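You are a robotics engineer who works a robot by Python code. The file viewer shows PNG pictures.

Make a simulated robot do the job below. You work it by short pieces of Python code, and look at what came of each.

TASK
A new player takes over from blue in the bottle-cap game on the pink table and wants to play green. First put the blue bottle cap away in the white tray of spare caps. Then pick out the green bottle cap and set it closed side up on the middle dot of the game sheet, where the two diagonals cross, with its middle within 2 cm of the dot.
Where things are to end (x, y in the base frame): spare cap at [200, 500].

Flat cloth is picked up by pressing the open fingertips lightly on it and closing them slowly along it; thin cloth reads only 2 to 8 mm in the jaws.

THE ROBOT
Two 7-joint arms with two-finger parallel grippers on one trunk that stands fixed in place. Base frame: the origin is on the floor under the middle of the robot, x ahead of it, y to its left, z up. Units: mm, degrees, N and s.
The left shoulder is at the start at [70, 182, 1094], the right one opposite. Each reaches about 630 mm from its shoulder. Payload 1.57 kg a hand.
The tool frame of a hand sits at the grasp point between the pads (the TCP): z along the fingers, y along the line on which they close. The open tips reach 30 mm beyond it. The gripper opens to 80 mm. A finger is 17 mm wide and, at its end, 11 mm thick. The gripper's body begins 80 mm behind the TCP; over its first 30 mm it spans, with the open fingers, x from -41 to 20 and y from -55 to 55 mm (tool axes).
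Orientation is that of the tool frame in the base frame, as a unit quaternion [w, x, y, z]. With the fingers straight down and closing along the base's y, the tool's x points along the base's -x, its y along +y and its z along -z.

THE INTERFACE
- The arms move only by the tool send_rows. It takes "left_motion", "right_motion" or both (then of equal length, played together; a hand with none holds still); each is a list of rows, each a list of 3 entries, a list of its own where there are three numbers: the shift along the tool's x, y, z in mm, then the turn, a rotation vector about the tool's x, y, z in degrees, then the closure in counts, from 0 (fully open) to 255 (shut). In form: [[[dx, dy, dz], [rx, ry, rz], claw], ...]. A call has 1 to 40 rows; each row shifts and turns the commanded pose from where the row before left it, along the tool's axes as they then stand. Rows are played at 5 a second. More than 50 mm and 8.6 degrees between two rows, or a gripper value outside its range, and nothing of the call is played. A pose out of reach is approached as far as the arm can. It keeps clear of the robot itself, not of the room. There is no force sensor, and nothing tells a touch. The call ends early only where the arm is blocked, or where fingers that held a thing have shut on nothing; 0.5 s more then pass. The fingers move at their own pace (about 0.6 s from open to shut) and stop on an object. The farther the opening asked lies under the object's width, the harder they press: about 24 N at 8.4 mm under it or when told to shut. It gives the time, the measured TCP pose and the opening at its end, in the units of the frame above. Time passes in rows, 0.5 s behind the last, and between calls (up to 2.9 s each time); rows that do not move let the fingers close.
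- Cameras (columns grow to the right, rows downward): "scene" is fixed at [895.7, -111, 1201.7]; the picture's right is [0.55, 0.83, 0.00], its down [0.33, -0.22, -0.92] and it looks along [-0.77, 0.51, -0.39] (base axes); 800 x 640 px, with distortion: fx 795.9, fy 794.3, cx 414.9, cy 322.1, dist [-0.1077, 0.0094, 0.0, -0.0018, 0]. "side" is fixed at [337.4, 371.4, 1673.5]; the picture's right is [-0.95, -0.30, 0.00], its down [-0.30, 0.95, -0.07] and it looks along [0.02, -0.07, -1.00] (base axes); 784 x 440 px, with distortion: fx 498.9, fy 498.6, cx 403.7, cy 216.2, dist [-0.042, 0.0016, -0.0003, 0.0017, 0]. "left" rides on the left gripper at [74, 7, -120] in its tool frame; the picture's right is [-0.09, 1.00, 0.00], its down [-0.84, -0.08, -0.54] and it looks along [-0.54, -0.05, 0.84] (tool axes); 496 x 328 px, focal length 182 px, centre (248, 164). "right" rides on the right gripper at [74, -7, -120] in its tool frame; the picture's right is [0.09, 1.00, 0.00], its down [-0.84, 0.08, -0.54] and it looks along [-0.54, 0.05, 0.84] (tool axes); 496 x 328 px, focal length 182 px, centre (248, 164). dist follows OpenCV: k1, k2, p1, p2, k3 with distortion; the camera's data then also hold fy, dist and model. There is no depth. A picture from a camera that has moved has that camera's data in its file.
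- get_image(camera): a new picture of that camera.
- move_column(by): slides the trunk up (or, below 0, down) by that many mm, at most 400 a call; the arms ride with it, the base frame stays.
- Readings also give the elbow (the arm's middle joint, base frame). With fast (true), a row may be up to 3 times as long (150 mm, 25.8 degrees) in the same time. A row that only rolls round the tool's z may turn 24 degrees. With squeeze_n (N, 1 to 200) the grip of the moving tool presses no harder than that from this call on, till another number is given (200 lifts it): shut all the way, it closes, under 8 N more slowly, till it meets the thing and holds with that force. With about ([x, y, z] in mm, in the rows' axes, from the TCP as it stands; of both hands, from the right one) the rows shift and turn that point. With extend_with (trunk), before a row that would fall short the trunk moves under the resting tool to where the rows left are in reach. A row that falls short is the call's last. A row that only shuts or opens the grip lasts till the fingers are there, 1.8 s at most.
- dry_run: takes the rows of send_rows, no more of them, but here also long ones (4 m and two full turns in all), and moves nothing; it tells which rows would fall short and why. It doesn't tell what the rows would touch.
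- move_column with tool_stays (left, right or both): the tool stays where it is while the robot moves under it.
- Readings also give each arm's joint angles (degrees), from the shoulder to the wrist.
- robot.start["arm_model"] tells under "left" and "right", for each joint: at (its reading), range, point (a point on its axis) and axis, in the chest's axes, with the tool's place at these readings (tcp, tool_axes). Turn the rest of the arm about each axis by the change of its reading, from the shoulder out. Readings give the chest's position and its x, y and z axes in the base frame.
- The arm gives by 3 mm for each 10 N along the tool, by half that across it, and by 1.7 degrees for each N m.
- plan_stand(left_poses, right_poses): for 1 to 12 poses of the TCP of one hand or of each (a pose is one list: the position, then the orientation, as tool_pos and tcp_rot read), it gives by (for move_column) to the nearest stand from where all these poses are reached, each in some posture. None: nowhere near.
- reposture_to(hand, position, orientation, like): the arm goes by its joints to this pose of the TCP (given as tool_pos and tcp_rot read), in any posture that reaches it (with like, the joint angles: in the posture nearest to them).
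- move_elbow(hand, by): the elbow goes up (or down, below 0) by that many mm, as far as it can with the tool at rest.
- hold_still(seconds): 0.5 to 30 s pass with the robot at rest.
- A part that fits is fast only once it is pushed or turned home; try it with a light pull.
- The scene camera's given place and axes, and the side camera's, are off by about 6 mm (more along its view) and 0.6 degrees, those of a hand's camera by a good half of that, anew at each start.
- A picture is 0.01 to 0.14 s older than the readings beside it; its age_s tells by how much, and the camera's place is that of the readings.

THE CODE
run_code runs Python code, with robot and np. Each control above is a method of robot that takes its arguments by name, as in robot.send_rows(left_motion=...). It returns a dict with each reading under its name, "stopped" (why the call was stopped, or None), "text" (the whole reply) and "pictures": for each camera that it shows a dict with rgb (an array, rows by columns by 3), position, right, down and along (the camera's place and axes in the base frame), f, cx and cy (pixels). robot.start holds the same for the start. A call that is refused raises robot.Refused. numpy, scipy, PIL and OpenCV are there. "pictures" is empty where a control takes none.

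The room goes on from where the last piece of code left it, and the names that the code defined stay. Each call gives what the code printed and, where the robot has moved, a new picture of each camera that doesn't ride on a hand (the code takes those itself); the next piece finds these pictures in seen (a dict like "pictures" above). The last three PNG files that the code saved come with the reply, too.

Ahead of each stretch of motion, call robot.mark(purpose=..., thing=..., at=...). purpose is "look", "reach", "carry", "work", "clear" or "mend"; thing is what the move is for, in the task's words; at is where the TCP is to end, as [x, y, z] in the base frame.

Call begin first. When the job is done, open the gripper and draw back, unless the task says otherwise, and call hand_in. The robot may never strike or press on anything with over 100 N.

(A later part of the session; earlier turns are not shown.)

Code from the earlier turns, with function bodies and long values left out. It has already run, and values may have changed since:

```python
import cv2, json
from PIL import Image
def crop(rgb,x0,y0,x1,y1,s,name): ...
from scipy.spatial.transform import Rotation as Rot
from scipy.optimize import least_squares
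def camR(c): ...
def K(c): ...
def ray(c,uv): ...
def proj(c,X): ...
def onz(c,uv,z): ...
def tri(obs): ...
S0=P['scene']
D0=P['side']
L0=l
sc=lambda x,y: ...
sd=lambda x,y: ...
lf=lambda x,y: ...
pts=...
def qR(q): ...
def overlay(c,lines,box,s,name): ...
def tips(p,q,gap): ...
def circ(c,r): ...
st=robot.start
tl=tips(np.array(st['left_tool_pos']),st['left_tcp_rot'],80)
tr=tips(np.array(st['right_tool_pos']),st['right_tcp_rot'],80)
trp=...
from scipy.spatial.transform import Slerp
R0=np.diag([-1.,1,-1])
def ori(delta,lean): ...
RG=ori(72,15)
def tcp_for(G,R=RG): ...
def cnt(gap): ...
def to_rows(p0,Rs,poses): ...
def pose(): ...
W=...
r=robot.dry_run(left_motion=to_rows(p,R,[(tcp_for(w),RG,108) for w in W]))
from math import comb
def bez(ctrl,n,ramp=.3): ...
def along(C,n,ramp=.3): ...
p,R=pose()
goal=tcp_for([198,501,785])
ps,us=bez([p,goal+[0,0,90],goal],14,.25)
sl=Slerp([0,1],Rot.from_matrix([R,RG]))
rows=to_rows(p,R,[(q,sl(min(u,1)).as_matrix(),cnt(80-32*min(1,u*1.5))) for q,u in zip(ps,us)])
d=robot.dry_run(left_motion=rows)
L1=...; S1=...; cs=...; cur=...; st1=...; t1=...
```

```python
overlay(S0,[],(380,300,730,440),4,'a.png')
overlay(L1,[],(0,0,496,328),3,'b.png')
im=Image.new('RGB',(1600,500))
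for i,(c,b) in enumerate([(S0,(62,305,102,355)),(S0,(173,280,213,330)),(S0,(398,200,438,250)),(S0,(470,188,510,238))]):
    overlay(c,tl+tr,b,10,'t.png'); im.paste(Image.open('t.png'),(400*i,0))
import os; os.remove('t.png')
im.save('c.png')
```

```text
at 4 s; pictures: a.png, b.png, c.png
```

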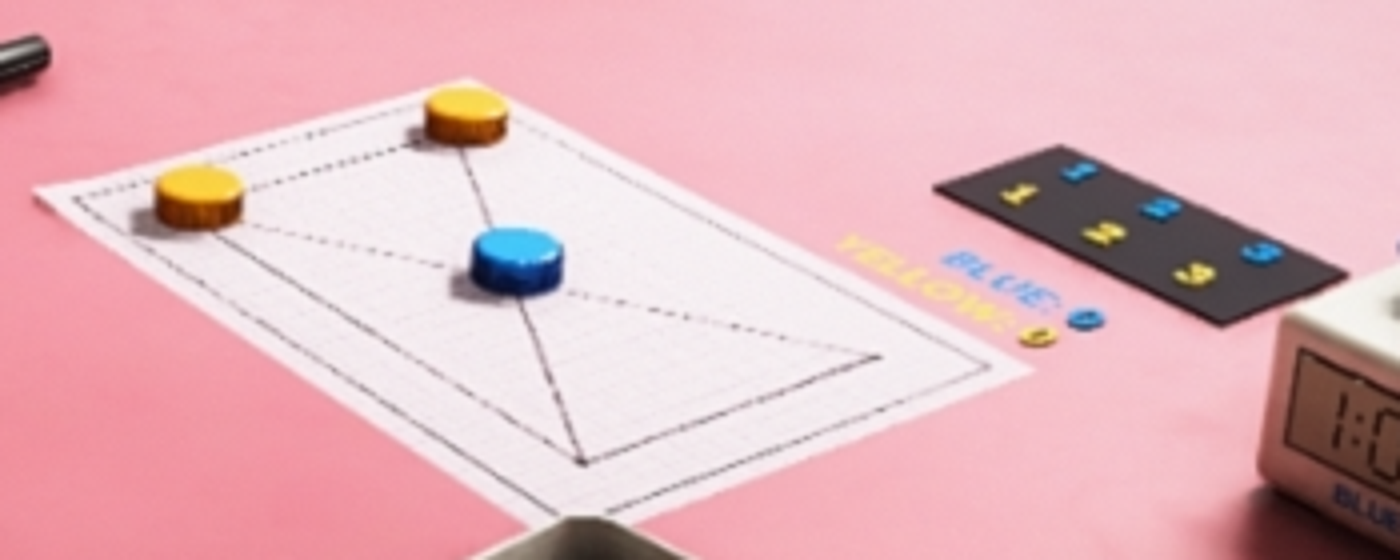

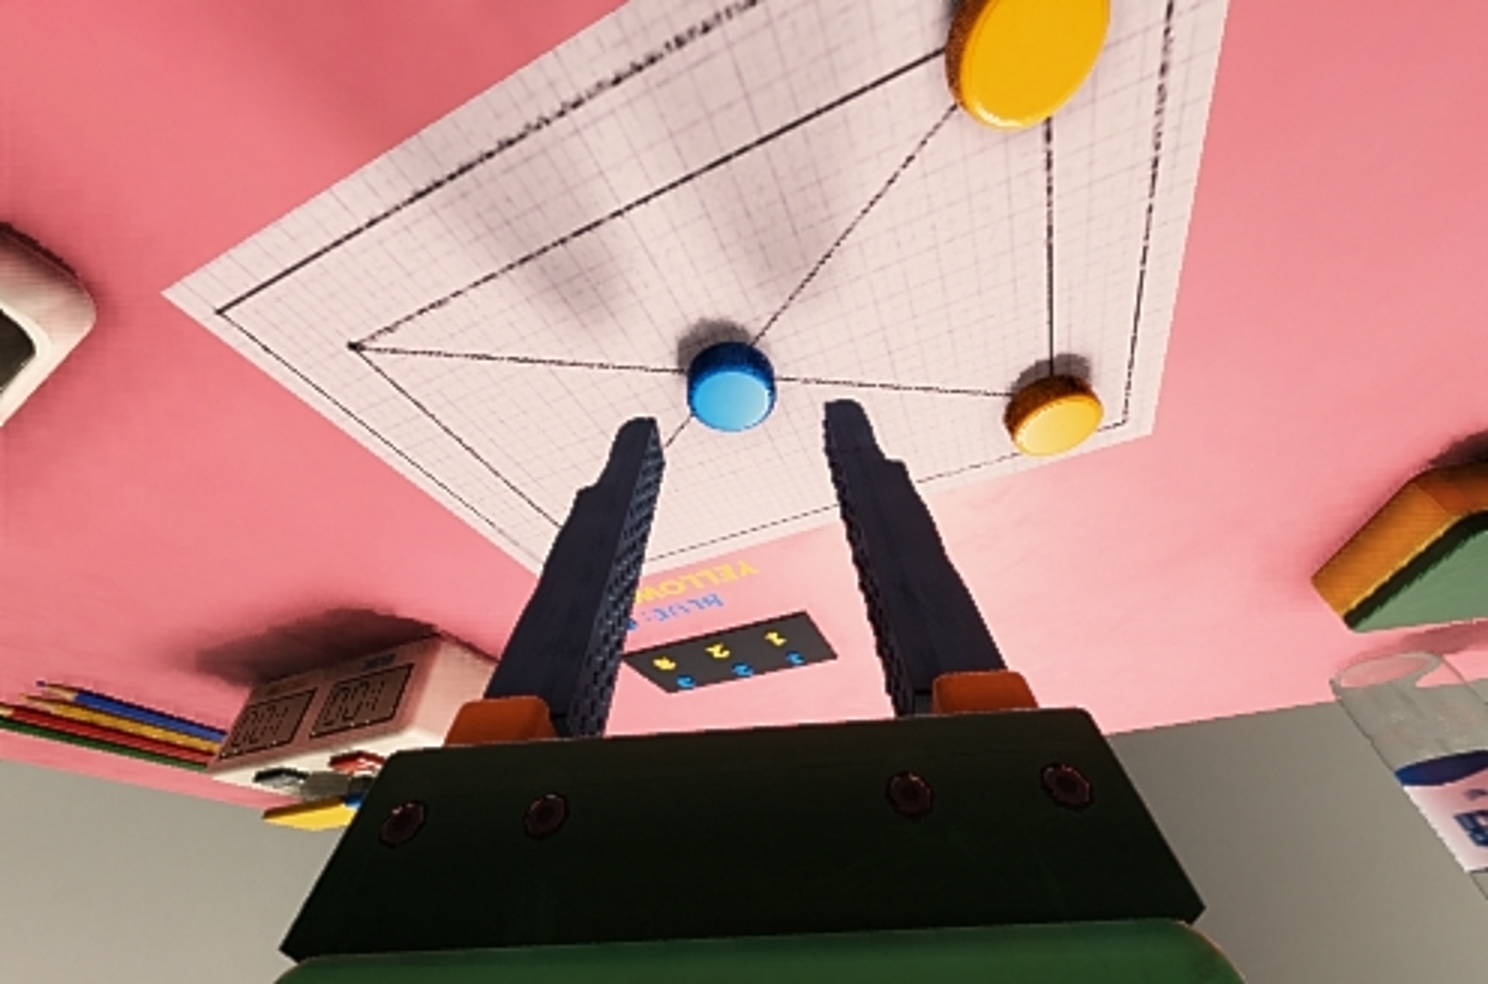

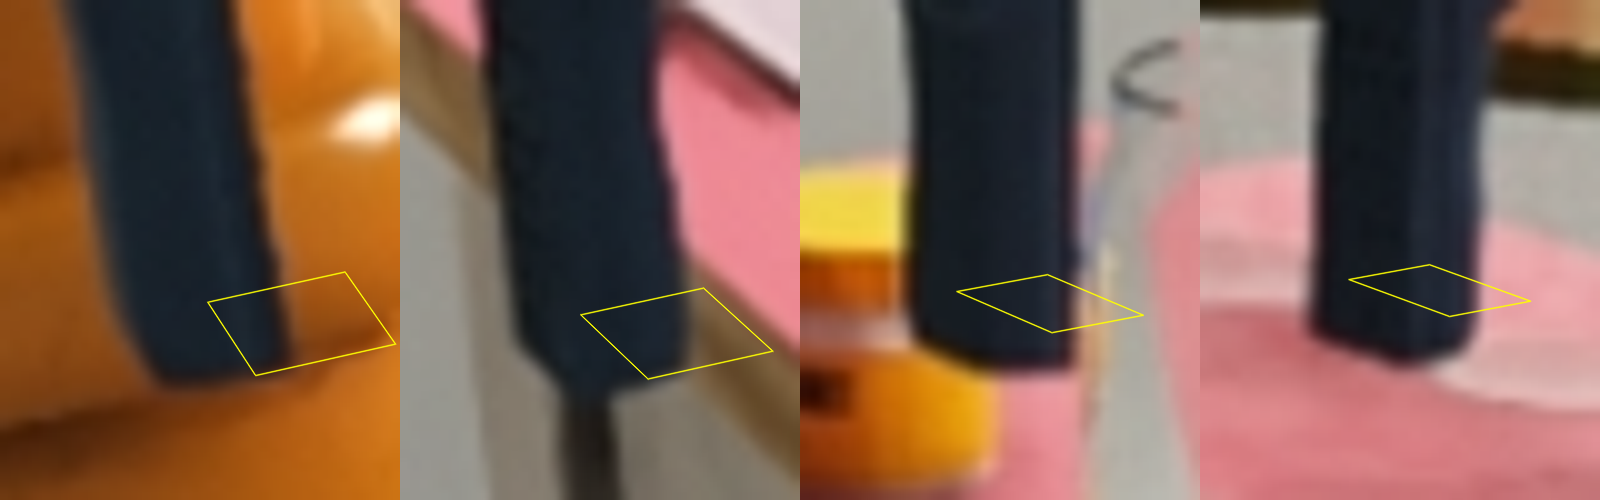

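```python
def cv(x0,y0,s): return lambda x,y:np.array([x/s+x0-.5,y/s+y0-.5])
l1=cv(0,0,3); l1b=cv(100,40,4); l0b=cv(190,0,5); l0c=cv(160,100,7)
views={'S':(S0,'S'),'D':(D0,'D'),'L0':(L0,'L'),'L1':(L1,'L')}
# name: (height class, observations)
O={'blue':('cap',dict(S=sc(518,245),D=sd(702,739),L0=l0b(680,228),L1=l1b(577,373))),
'y2':('cap',dict(S=sc(467,103),D=sd(879,932),L1=l1b(1011,403))),
'y1':('cap',dict(S=sc(199,183),D=sd(942,677))),
'green':('tcap',dict(S=sc(603,811),D=sd(292,190),L0=l0c(533,535))),
'red1':('tcap',dict(S=sc(417,699),D=sd(423,214),L0=l0c(487,388))),
'red2':('tcap',dict(S=sc(581,625),D=sd(393,329),L0=l0c(654,366))),
'w1':('tcap',dict(S=sc(808,921),D=sd(167,177),L0=l0c(580,659))),
'w2':('tcap',dict(S=sc(969,834),D=sd(136,287),L0=l0c(727,643))),
'dotA':('t',dict(S=sc(583,462),D=sd(525,540),L0=l0b(482,550),L1=l1b(72,301))),
'dotB':('t',dict(S=sc(876,357),D=sd(448,790),L0=l0b(779,522))),
'cornA':('t',dict(D=sd(477,444),L0=l0b(397,640),L1=l1(161,293))),
'inA':('t',dict(D=sd(487,471),L0=l0b(419,619),L1=l1(218,312))),
'cornB':('t',dict(S=sc(1036,370),D=sd(356,840),L0=l0b(851,595))),
'inB':('t',dict(S=sc(992,366),D=sd(382,825),L0=l0b(831,575))),
'cornC':('t',dict(S=sc(468,78),D=sd(937,1022),L1=l1(1152,434))),
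'inC':('t',dict(D=sd(922,990),L1=l1(1125,423))),
'k1':('k',dict(S=sc(932,188),L0=lf(832,108),L1=l1b(672,655))),
'k2':('k',dict(S=sc(1061,145),L0=lf(912,100),L1=l1b(717,715))),
'k3':('k',dict(S=sc(1351,273),L0=lf(850,239),L1=l1b(495,764))),
'k4':('k',dict(S=sc(1222,325),D=sd(280,983),L0=lf(785,245),L1=l1b(430,715))),
}
for k,v in trp.items(): O[k]=('rim',dict(S=v[0],D=v[1],L0=v[2]))
def PR(s,h='left'): return np.array(s[h+'_tool_pos'],float),qR(s[h+'_tcp_rot'])
F=[('S',PR(st,'right'),(-8.5,-40),cv(62,305,10)(295,372)),('S',PR(st,'right'),(8.5,40),cv(173,280,10)(120,345)),('S',PR(st,'right'),(-8.5,40),cv(173,280,10)(180,405)),
('S',PR(st),(-8.5,-40),cv(398,200,10)(273,368)),('S',PR(st),(8.5,40),cv(470,188,10)(110,330)),('S',PR(st),(-8.5,40),cv(470,188,10)(210,368)),
('S',PR(st1),(8.5,24),cv(450,290,9)(405,458)),('S',PR(st1),(8.5,-32),cv(450,290,9)(556,626)),('S',PR(st1),(-8.5,-32),cv(450,290,9)(660,586)),
('L0',PR(st),(8.5,-40),l0c(283,284)),('L0',PR(st),(-8.5,-40),l0c(313,398)),('L0',PR(st),(8.5,40),l0c(932,228)),('L0',PR(st),(-8.5,40),l0c(928,346)),
('L1',PR(st1),(8.5,-24),l1b(473,396)),('L1',PR(st1),(-8.5,-24),l1b(487,460)),('L1',PR(st1),(8.5,24),l1b(700,377)),('L1',PR(st1),(-8.5,24),l1b(702,443))]
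def adj(c,a):
    Rc=camR(c);R2=Rot.from_rotvec(a[3:],degrees=True).as_matrix()@Rc
    d=dict(c);d['position']=c['position']+Rc.T@a[:3];d['right'],d['down'],d['along']=R2;return d
def BA():
    names=list(O);H=['t','cap','tcap','k','rim']
    x0=np.r_[np.zeros(18),745,757,761,747,767,1,np.concatenate([tri([(views[v][0],uv) for v,uv in O[n][1].items()])[0][:2] for n in names])]
    def un(x):
        A={'S':x[:6],'D':x[6:12],'L':x[12:18]};h=dict(zip(H,x[18:23]))
        return A,h,{v:adj(c,A[k]) for v,(c,k) in views.items()},{n:np.r_[x[24+2*i:26+2*i],h[O[n][0]]] for i,n in enumerate(names)}
    def f(x):
        A,h,C,X=un(x);r=[A['S']/[5,5,8,.5,.5,.5],A['D']/[5,5,8,.5,.5,.5],A['L']/[2.5,2.5,4,.3,.3,.3]]
        for n in names:
            for v,uv in O[n][1].items(): r.append((proj(C[v],X[n])[0]-uv)/(1.2 if O[n][0]=='rim' else .4))
        for v,(p,R),(a,b),uv in F: r.append((proj(C[v],p+R@[a,b+np.sign(b)*x[23],30])[0]-uv)/.7)
        return np.concatenate(r)
    s=least_squares(f,x0,loss='soft_l1');sg=np.sqrt(np.diag(np.linalg.inv(s.jac.T@s.jac)))
    print('rms',np.sqrt(np.mean(s.fun**2)),'max',abs(s.fun).max(),'e',s.x[23],'sig h',sg[18:23].round(1))
    return un(s.x)
A,h,C,X=BA()
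print({k:v.round(2) for k,v in A.items()},h)
for k,v in X.items():print(k,v.round(1))
cs=[circ(X['blue'],15),circ(np.r_[X['blue'][:2],h['t']],15)]
overlay(C['L1'],t1+cs,(190,90,310,180),10,'a.png')
overlay(adj(S1,A['S']),t1+cs,(450,290,570,390),9,'b.png')
```

```text
rms 0.6718556766773963 max 3.1172170262088628 e 1.0524077908460314 sig h [0.5 0.6 0.6 0.7 1.1]
{'S': array([ 9.96,  1.49,  2.58, -0.47,  0.32,  0.36]), 'D': array([ 0.86,  0.24,  0.71,  0.09,  0.11, -0.13]), 'L': array([ 1.24, -2.06,  0.56,  0.61, -0.25, -0.19])} {'t': np.float64(750.6046868242188), 'cap': np.float64(761.8123731676036), 'tcap': np.float64(765.720821715014), 'k': np.float64(752.2598749347641), 'rim': np.float64(770.1466612445631)}
blue [199.9 502.3 761.8]
y2 [ 99.9 560.8 761.8]
y1 [105.3 443.6 761.8]
green [452.2 320.2 765.7]
red1 [391.7 312.9 765.7]
red2 [388.6 367.5 765.7]
w1 [508.8 330.9 765.7]
w2 [506.4 384.  765.7]
dotA [304.  441.2 750.6]
dotB [303.7 559.8 750.6]
cornA [338.2 406.1 750.6]
inA [329.9 416.4 750.6]
cornB [337.1 594.7 750.6]
inB [327.8 585.  750.6]
cornC [ 61.1 594.1 750.6]
inC [ 71.7 582.9 750.6]
k1 [227.2 663.5 752.3]
k2 [226.8 729.3 752.3]
k3 [350.5 730.8 752.3]
k4 [350.7 665.3 752.3]
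c1 [367.  277.3 770.1]
c2 [350.8 400.7 770.1]
c3 [534.2 423.8 770.1]
c4 [549.5 299.8 770.1]
at 4 s; pictures: a.png, b.png
```

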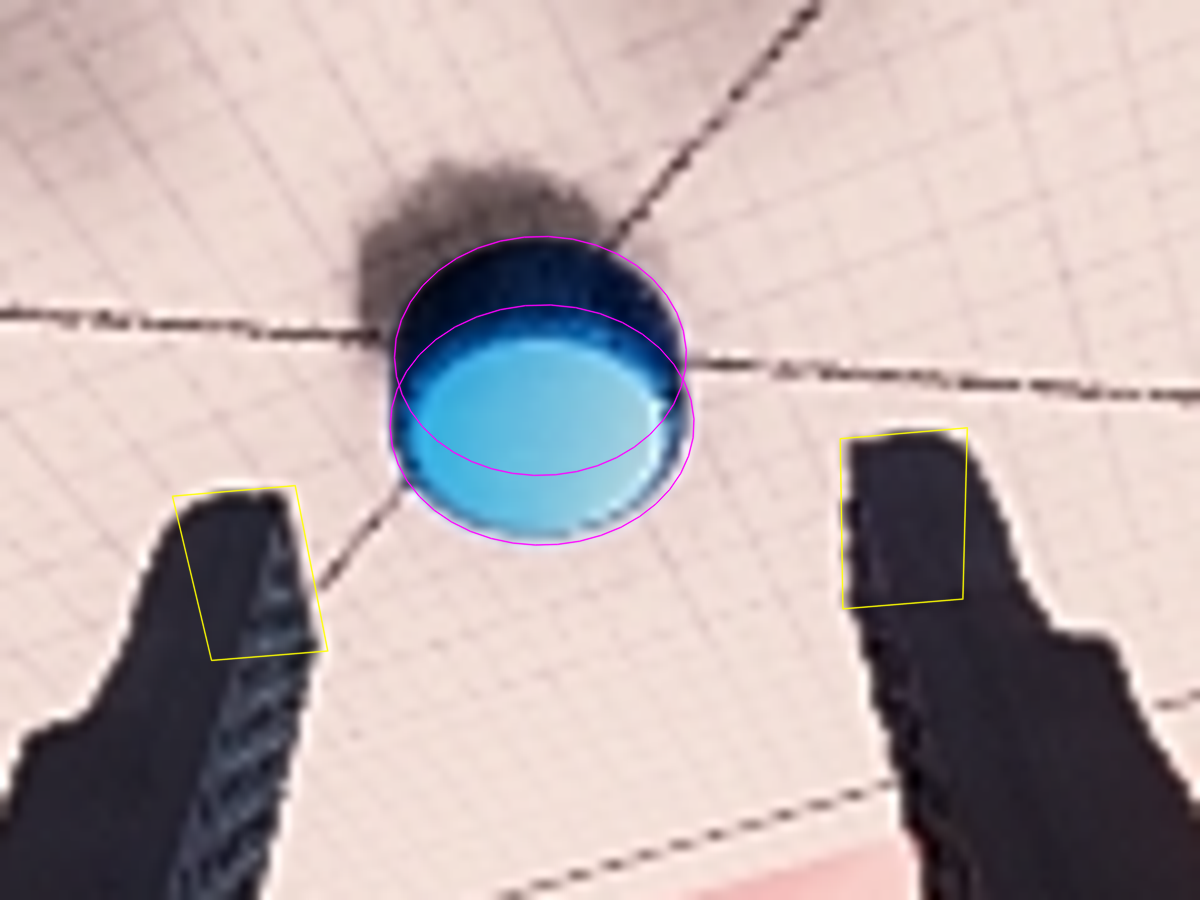

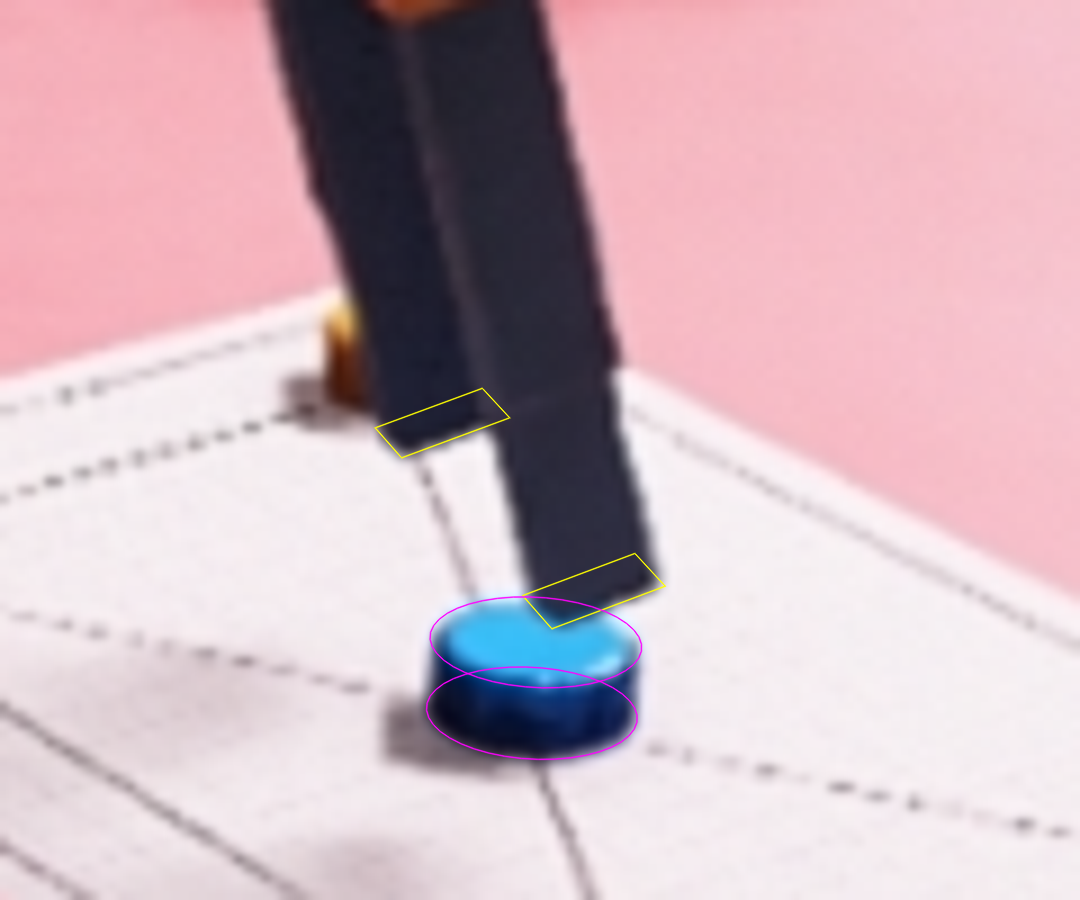

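```python
def Gpt():
    p,R=pose();return p+26*R[:,2]
def mk(ps,us,g,Rt=RG):
    p,R=pose();sl=Slerp([0,1],Rot.from_matrix([R,Rt]))
    gs=g if hasattr(g,'__len__') else [g]*len(ps)
    return to_rows(p,R,[(q,sl(min(u,1)).as_matrix(),gg) for q,u,gg in zip(ps,us,gs)])
def pics():
    return [adj(robot.get_image(camera=c)['pictures'][c],A[k]) for c,k in(('left','L'),('scene','S'))]
Z=[0,0,0]
tg=np.array([200,502,758.5]);p,R=pose()
ps,us=bez([p,tcp_for(tg)+[0,0,12],tcp_for(tg)],5,.4)
robot.mark(purpose='reach',thing='blue bottle cap',at=[float(v) for v in tcp_for(tg)])
cur=robot.send_rows(left_motion=mk(ps,us,cnt(48)));print(cur['stopped'],Gpt())
e=Gpt()-tg
if cur['stopped'] is None and np.linalg.norm(e[:2])<3 and abs(e[2])<1.7:
    cur=robot.send_rows(left_motion=[[Z,Z,255]],squeeze_n=12);print(cur['text'],Gpt())
Lc,Sc=pics();t=tips(pose()[0],cur['left_tcp_rot'],cur['left_finger_gap'])
overlay(Lc,t+cs,(180,90,320,200),8,'a.png');overlay(Sc,t+cs,(450,290,570,390),9,'b.png')
```

```text
None [200.26012139 501.85874241 756.49107238]
at 5 s; pictures: scene, side, a.png, b.png
```

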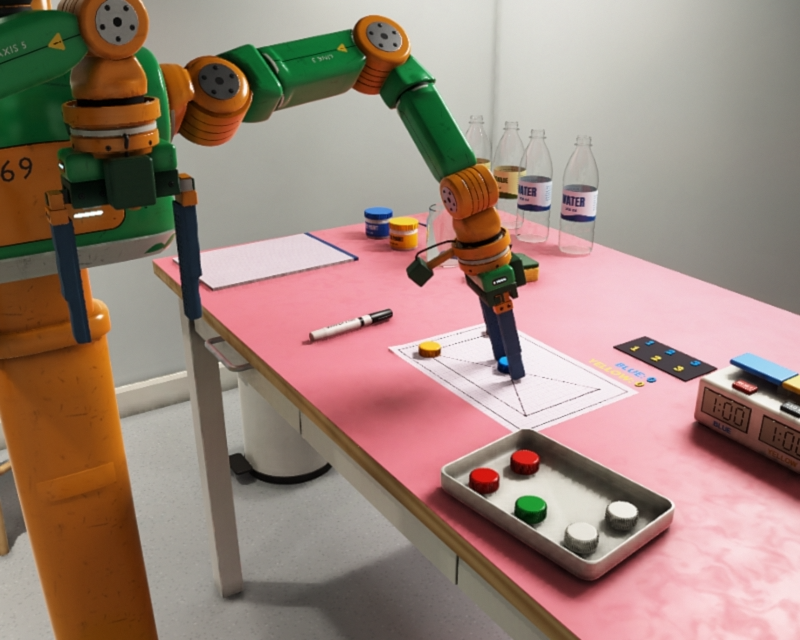

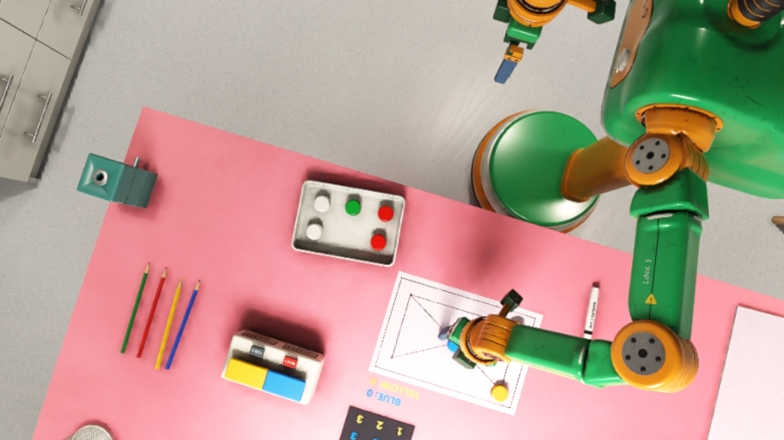

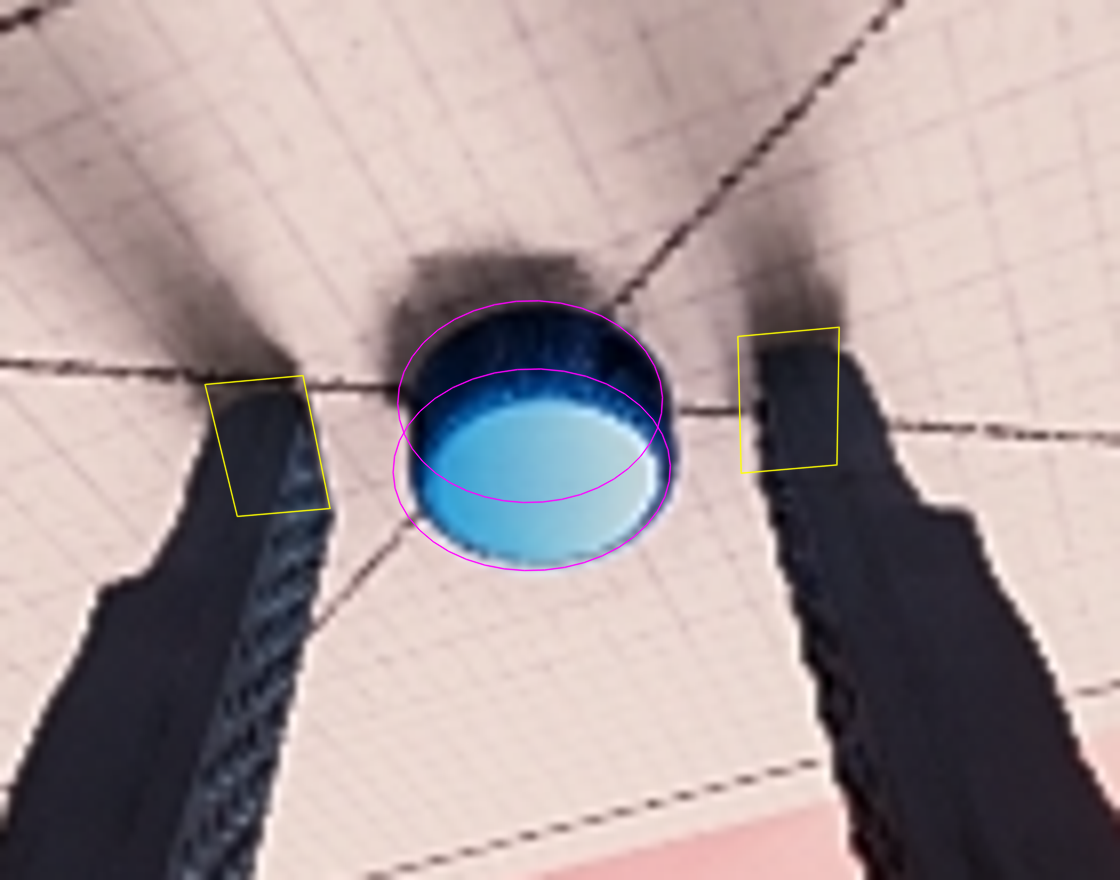

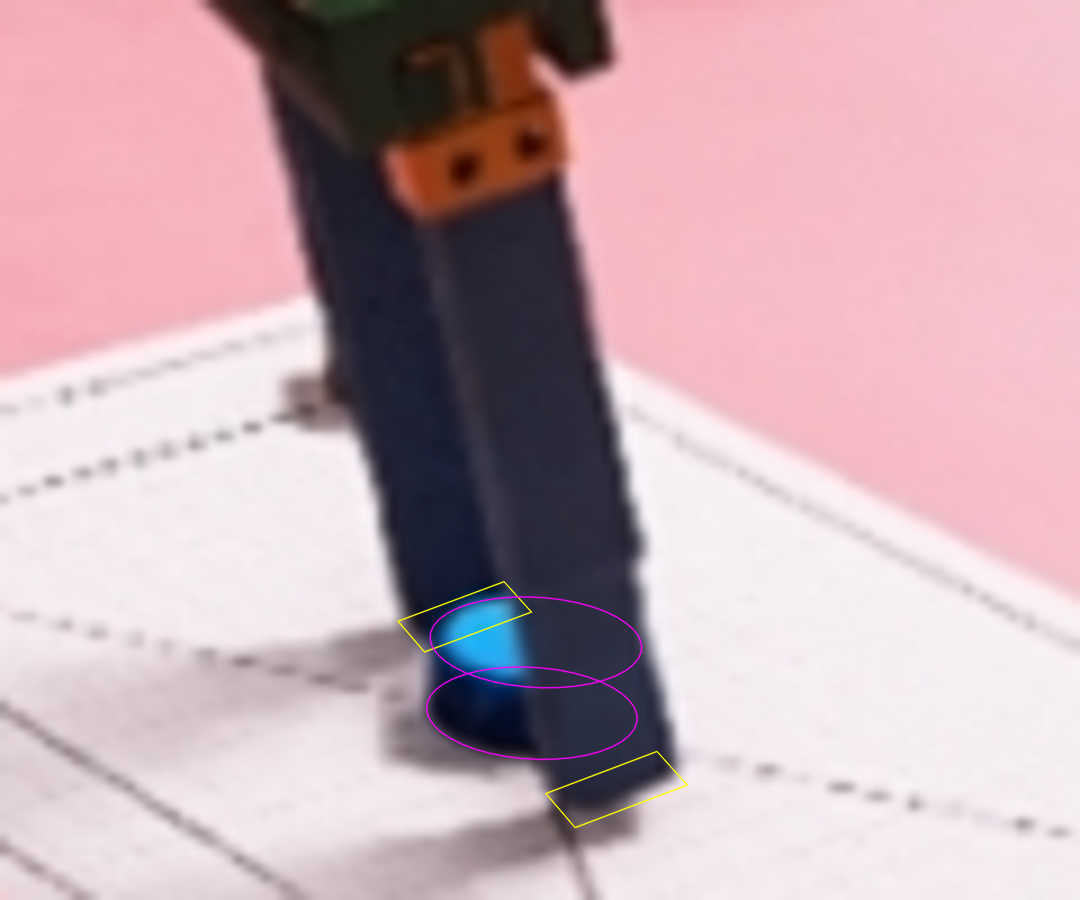

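```python
print(cur['text'])
cur=robot.send_rows(left_motion=[[Z,Z,255]],squeeze_n=12);print(cur['text'],Gpt())
Gc=np.array([200.3,502,758.3])   # tracked commanded grip point
def rel(Gs,g):
    gs=g if hasattr(g,'__len__') else [g]*len(Gs)
    return to_rows(tcp_for(Gc),RG,[(tcp_for(q),RG,gg) for q,gg in zip(Gs,gs)])
slot=np.array([447.5,376,761.9])
if 24<cur['left_finger_gap']<33:
    up=np.array([0,0,1.])
    Gs,us=bez([Gc,Gc+45*up,Gc+75*up,slot+75*up,slot+45*up,slot],16,.35)
    rows=rel(Gs,255);print(Gs.round())
    d=robot.dry_run(left_motion=rows);print(d['text'])
    if 'every row' in d['text']:
        robot.mark(purpose='carry',thing='blue bottle cap',at=[float(v) for v in tcp_for(slot)])
        cur=robot.send_rows(left_motion=rows);Gc=slot.copy();print(cur['text'],Gpt())
Lc,Sc=pics();t=tips(pose()[0],cur['left_tcp_rot'],cur['left_finger_gap'])
cs=[circ(X[k],15) for k in('green','red1','red2','w1','w2')]+[circ([447.5,376,754.3],15)]
overlay(Lc,t+cs,(100,0,400,220),4,'a.png');overlay(Sc,t+cs,(440,410,680,590),5,'b.png')
```

```text
t: 5.2
left_tool_pos: [198.0, 495.5, 781.6]
left_tcp_rot: [0.108, -0.583, 0.802, 0.074]
left_finger_gap: 48.0
left_joint angles: [37.3, 107.5, -84.6, 100.9, 76.8, -37.6, 79.2]
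left_elbow: [43.8, 395.3, 1127.8]
right_tool_pos: [277.4, 35.8, 973.8]
right_tcp_rot: [0.0, 0.0, 1.0, -0.001]
right_finger_gap: 80.1
right_joint angles: [97.0, 0.2, -73.4, 97.6, 99.5, -105.3, 99.8]
right_elbow: [288.3, -160.9, 1125.6]
left joints allow a turn about the tool's z of: [250.0, -90.0]
trunk travel left (down, up): [-732.0, 208.0]
chest position: [1.4, 3.1, 1094.6]
chest axes: [[1.0, 0.0, -0.0015], [0.0, 1.0, -0.0024], [0.0015, 0.0024, 1.0]]
t: 6.4
left_tool_pos: [197.7, 495.8, 781.6]
left_tcp_rot: [0.104, -0.585, 0.801, 0.075]
left_finger_gap: 29.3
left_joint angles: [37.3, 107.3, -84.4, 100.4, 77.6, -38.1, 78.6]
left_elbow: [43.8, 395.3, 1127.8]
right_tool_pos: [277.4, 35.7, 973.8]
right_tcp_rot: [0.0, 0.0, 1.0, -0.001]
right_finger_gap: 80.1
right_joint angles: [97.0, 0.1, -73.4, 97.6, 99.4, -105.3, 99.8]
right_elbow: [288.3, -160.9, 1125.6]
left joints allow a turn about the tool's z of: [250.0, -90.0]
trunk travel left (down, up): [-732.0, 208.0]
chest position: [1.4, 2.9, 1094.6]
chest axes: [[1.0, 0.0, -0.0015], [0.0, 1.0, -0.0022], [0.0015, 0.0022, 1.0]] [199.74976071 502.08590166 756.45470379]
[[200. 502. 761.]
 [201. 502. 770.]
 [204. 500. 784.]
 [217. 493. 798.]
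 [238. 483. 809.]
 [266. 469. 816.]
 [295. 454. 820.]
 [324. 439. 821.]
 [353. 424. 820.]
 [382. 410. 817.]
 [409. 395. 811.]
 [431. 385. 801.]
 [444. 378. 787.]
 [447. 376. 773.]
 [447. 376. 765.]
 [448. 376. 762.]]
every row is in reach
t: 10.2
left_tool_pos: [446.6, 371.0, 785.3]
left_tcp_rot: [0.104, -0.585, 0.801, 0.075]
left_finger_gap: 29.3
left_joint angles: [60.3, 42.9, -58.7, 53.0, 52.6, -81.6, 79.2]
left_elbow: [225.4, 315.2, 1017.7]
right_tool_pos: [277.6, 35.8, 973.8]
right_tcp_rot: [0.0, 0.0, 1.0, -0.001]
right_finger_gap: 80.1
right_joint angles: [97.2, -0.1, -73.3, 97.7, 99.6, -105.4, 100.1]
right_elbow: [284.1, -159.7, 1127.5]
left joints allow a turn about the tool's z of: [250.0, -100.0]
trunk travel left (down, up): [-732.0, 208.0]
chest position: [3.2, 2.2, 1093.4]
chest axes: [[1.0, 0.0, -0.0029], [0.0, 1.0, -0.0018], [0.0029, 0.0018, 1.0]] [448.64976071 377.28590166 760.15470379]
at 10 s; pictures: scene, side, a.png, b.png
```

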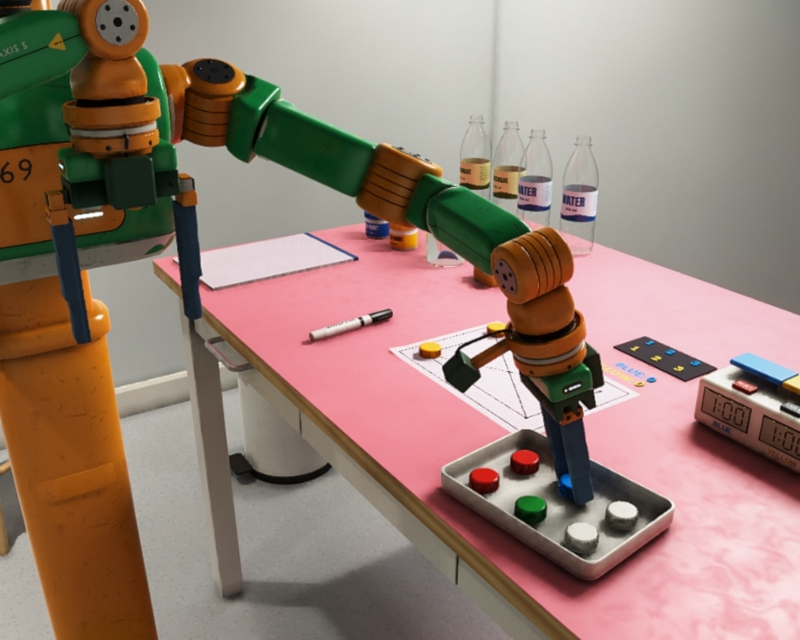

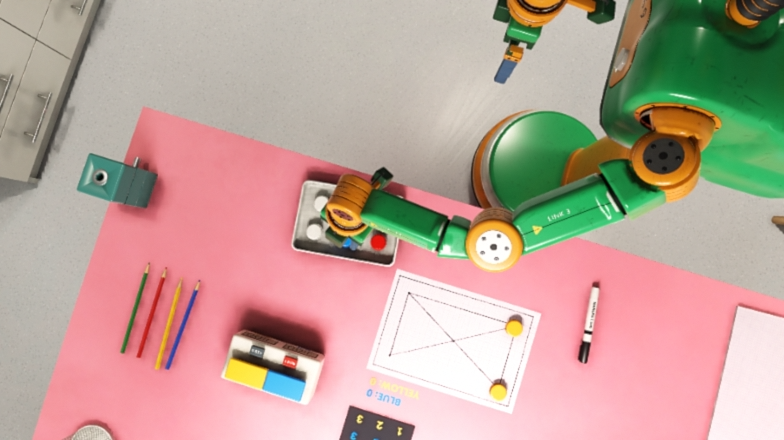

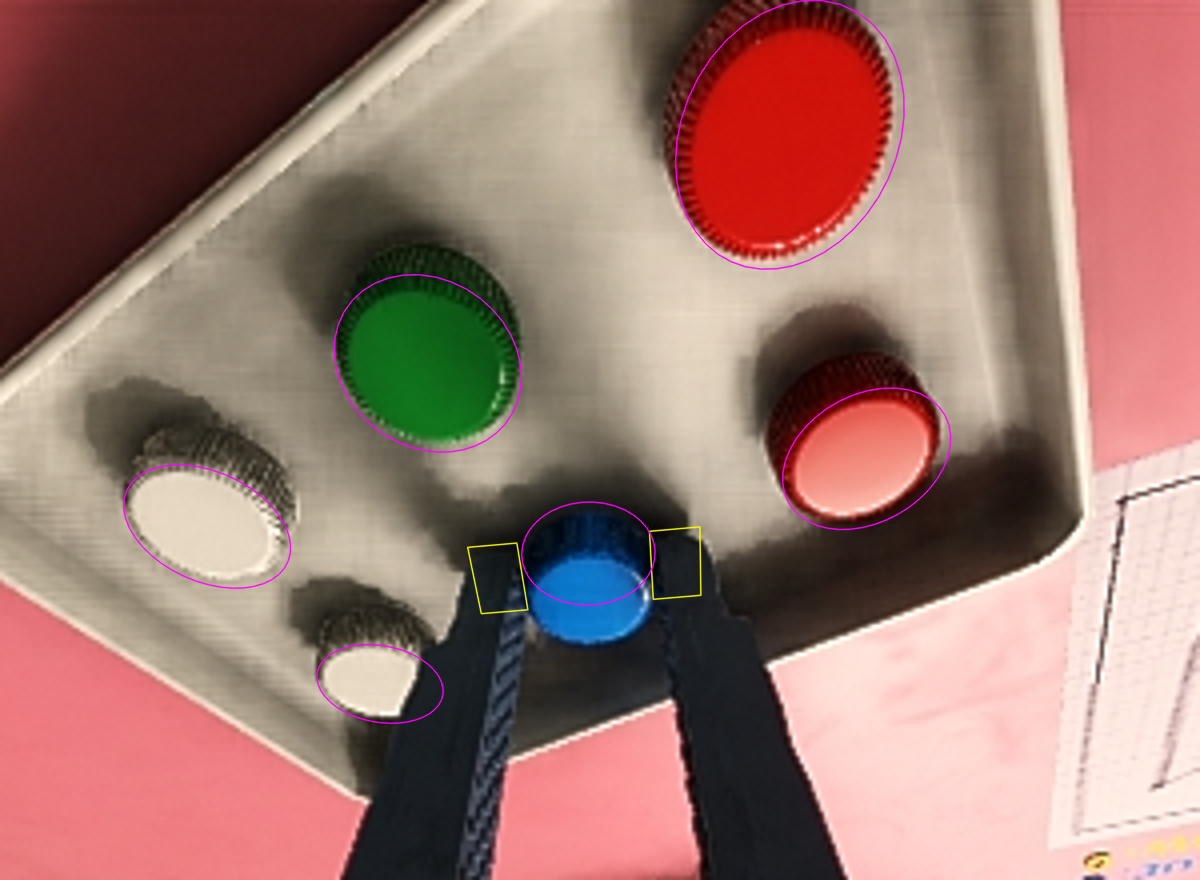

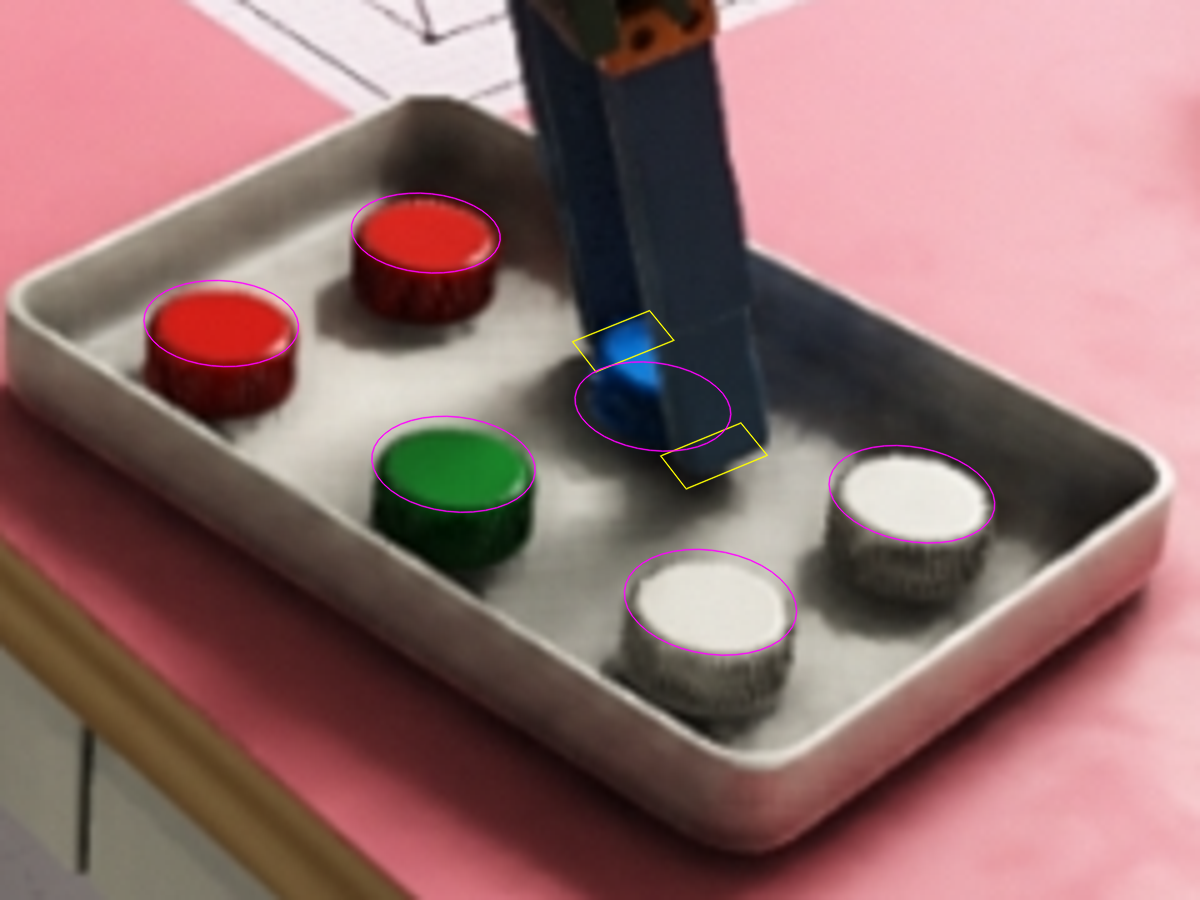

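```python
st2=cur
L2=robot.get_image(camera='left')['pictures']['left'];D2=adj(seen['side'],A['D'])
Lc=adj(L2,A['L'])
# fit cylinder silhouettes of the green cap in the hand view and scene view
def contour(rgb,box,fn):
    x0,y0,x1,y1=box;s=4
    a=cv2.resize(rgb[y0:y1,x0:x1].astype(np.float32),None,fx=s,fy=s,interpolation=cv2.INTER_CUBIC)
    m=fn(a[...,0],a[...,1],a[...,2]).astype(np.uint8);m=cv2.morphologyEx(m,cv2.MORPH_CLOSE,np.ones((7,7),np.uint8))
    c=max(cv2.findContours(m,cv2.RETR_EXTERNAL,cv2.CHAIN_APPROX_NONE)[0],key=cv2.contourArea)[:,0]
    return (c+.5)/s-.5+[x0,y0]
l2=cv(100,0,4)
for k,uv in dict(green=(425,364),red1=(788,136),red2=(860,458),w1=(203,523)).items():
    print(k,tri([(Lc,l2(*uv)),(C['S'],O[k][1]['S']),(C['D'],O[k][1]['D'])])[0].round(1),onz(Lc,l2(*uv),765).round(1))
cs=[]
for k,uv in dict(green=(425,364),red2=(860,458),w1=(203,523)).items():
    q=onz(Lc,l2(*uv),765);cs+=[circ(q,13),circ(q-[0,0,12],14.8)]
overlay(Lc,cs,(110,40,360,180),5,'a.png')
overlay(D2,[],(350,255,560,425),6,'b.png')
print('dot',onz(D2,(453,340),750.6))
```

```text
green [452.3 319.7 765.5] [452.4 319.1 765. ]
red1 [391.6 312.5 765.3] [391.2 311.6 765. ]
red2 [389.1 366.7 765.8] [389.1 366.3 765. ]
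w1 [509.  330.4 765.3] [509.1 329.2 765. ]
dot [205.35149823 497.54592901 750.6       ]
at 10 s; pictures: a.png, b.png
```

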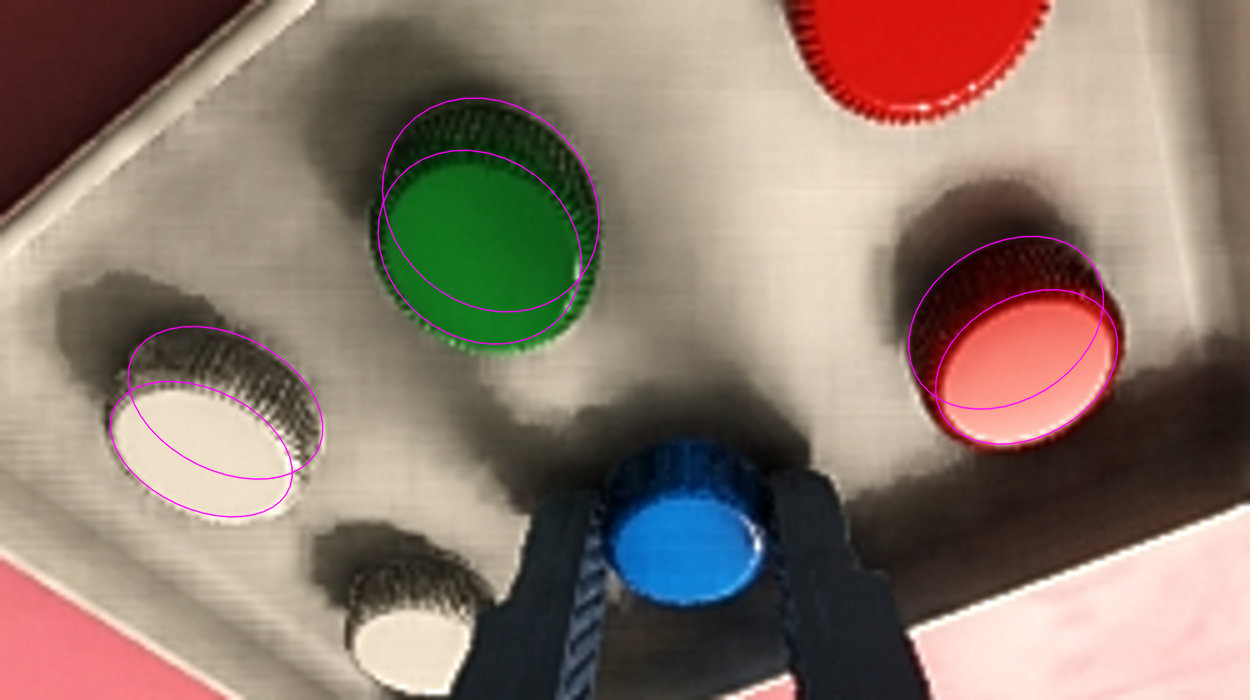

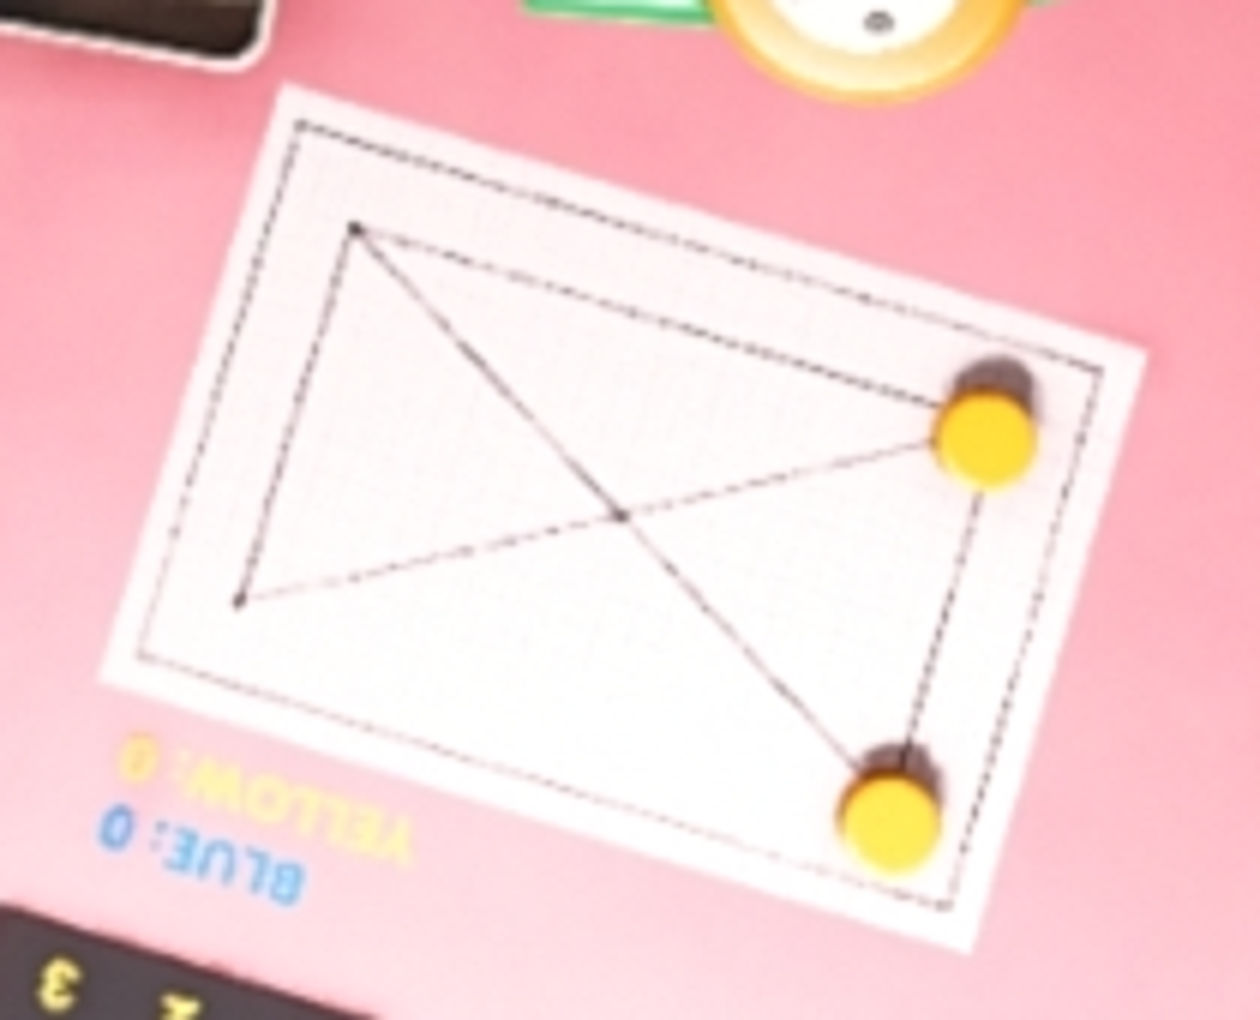

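```python
Gc=Gpt();up=np.array([0,0,1.])
gr=np.array([452.3,320,761.5])
Gs,us=bez([Gc,Gc+30*up,Gc+36*up,gr+36*up,gr+30*up,gr],9,.35);print(Gs.round(1))
rows=rel(Gs,cnt(44));d=robot.dry_run(left_motion=rows);print(d['text'])
if 'every row' in d['text']:
    robot.mark(purpose='clear',thing='blue bottle cap',at=[float(v) for v in tcp_for(Gc)])
    cur=robot.send_rows(left_motion=[[Z,Z,cnt(44)]]);print(cur['left_finger_gap'],Gpt())
    if cur['left_finger_gap']>40:
        robot.mark(purpose='reach',thing='green bottle cap',at=[float(v) for v in tcp_for(gr)])
        cur=robot.send_rows(left_motion=rows);Gc=gr.copy();print(cur['stopped'],cur['left_tcp_rot'],cur['left_finger_gap'],Gpt())
Lc,Sc=pics();t=tips(pose()[0],cur['left_tcp_rot'],cur['left_finger_gap'])
cs=[circ([452.3,319.7,765.5],13),circ([452.3,319.7,753.3],15)]
overlay(Lc,t+cs,(130,60,370,240),5,'a.png');overlay(Sc,t+cs,(440,410,680,590),5,'b.png')
```

```text
[[448.7 377.3 762.9]
 [448.7 377.  771.2]
 [449.  372.5 784. ]
 [449.9 357.4 791.8]
 [451.  340.2 792.2]
 [452.  324.8 785.2]
 [452.3 320.3 772.5]
 [452.3 320.  764.2]
 [452.3 320.  761.5]]
every row is in reach
44.1 [448.13925749 377.21606123 760.43649445]
None [0.103, -0.585, 0.801, 0.075] 44.1 [453.50853549 319.95678459 762.54411735]
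at 13 s; pictures: scene, side, a.png, b.png
```

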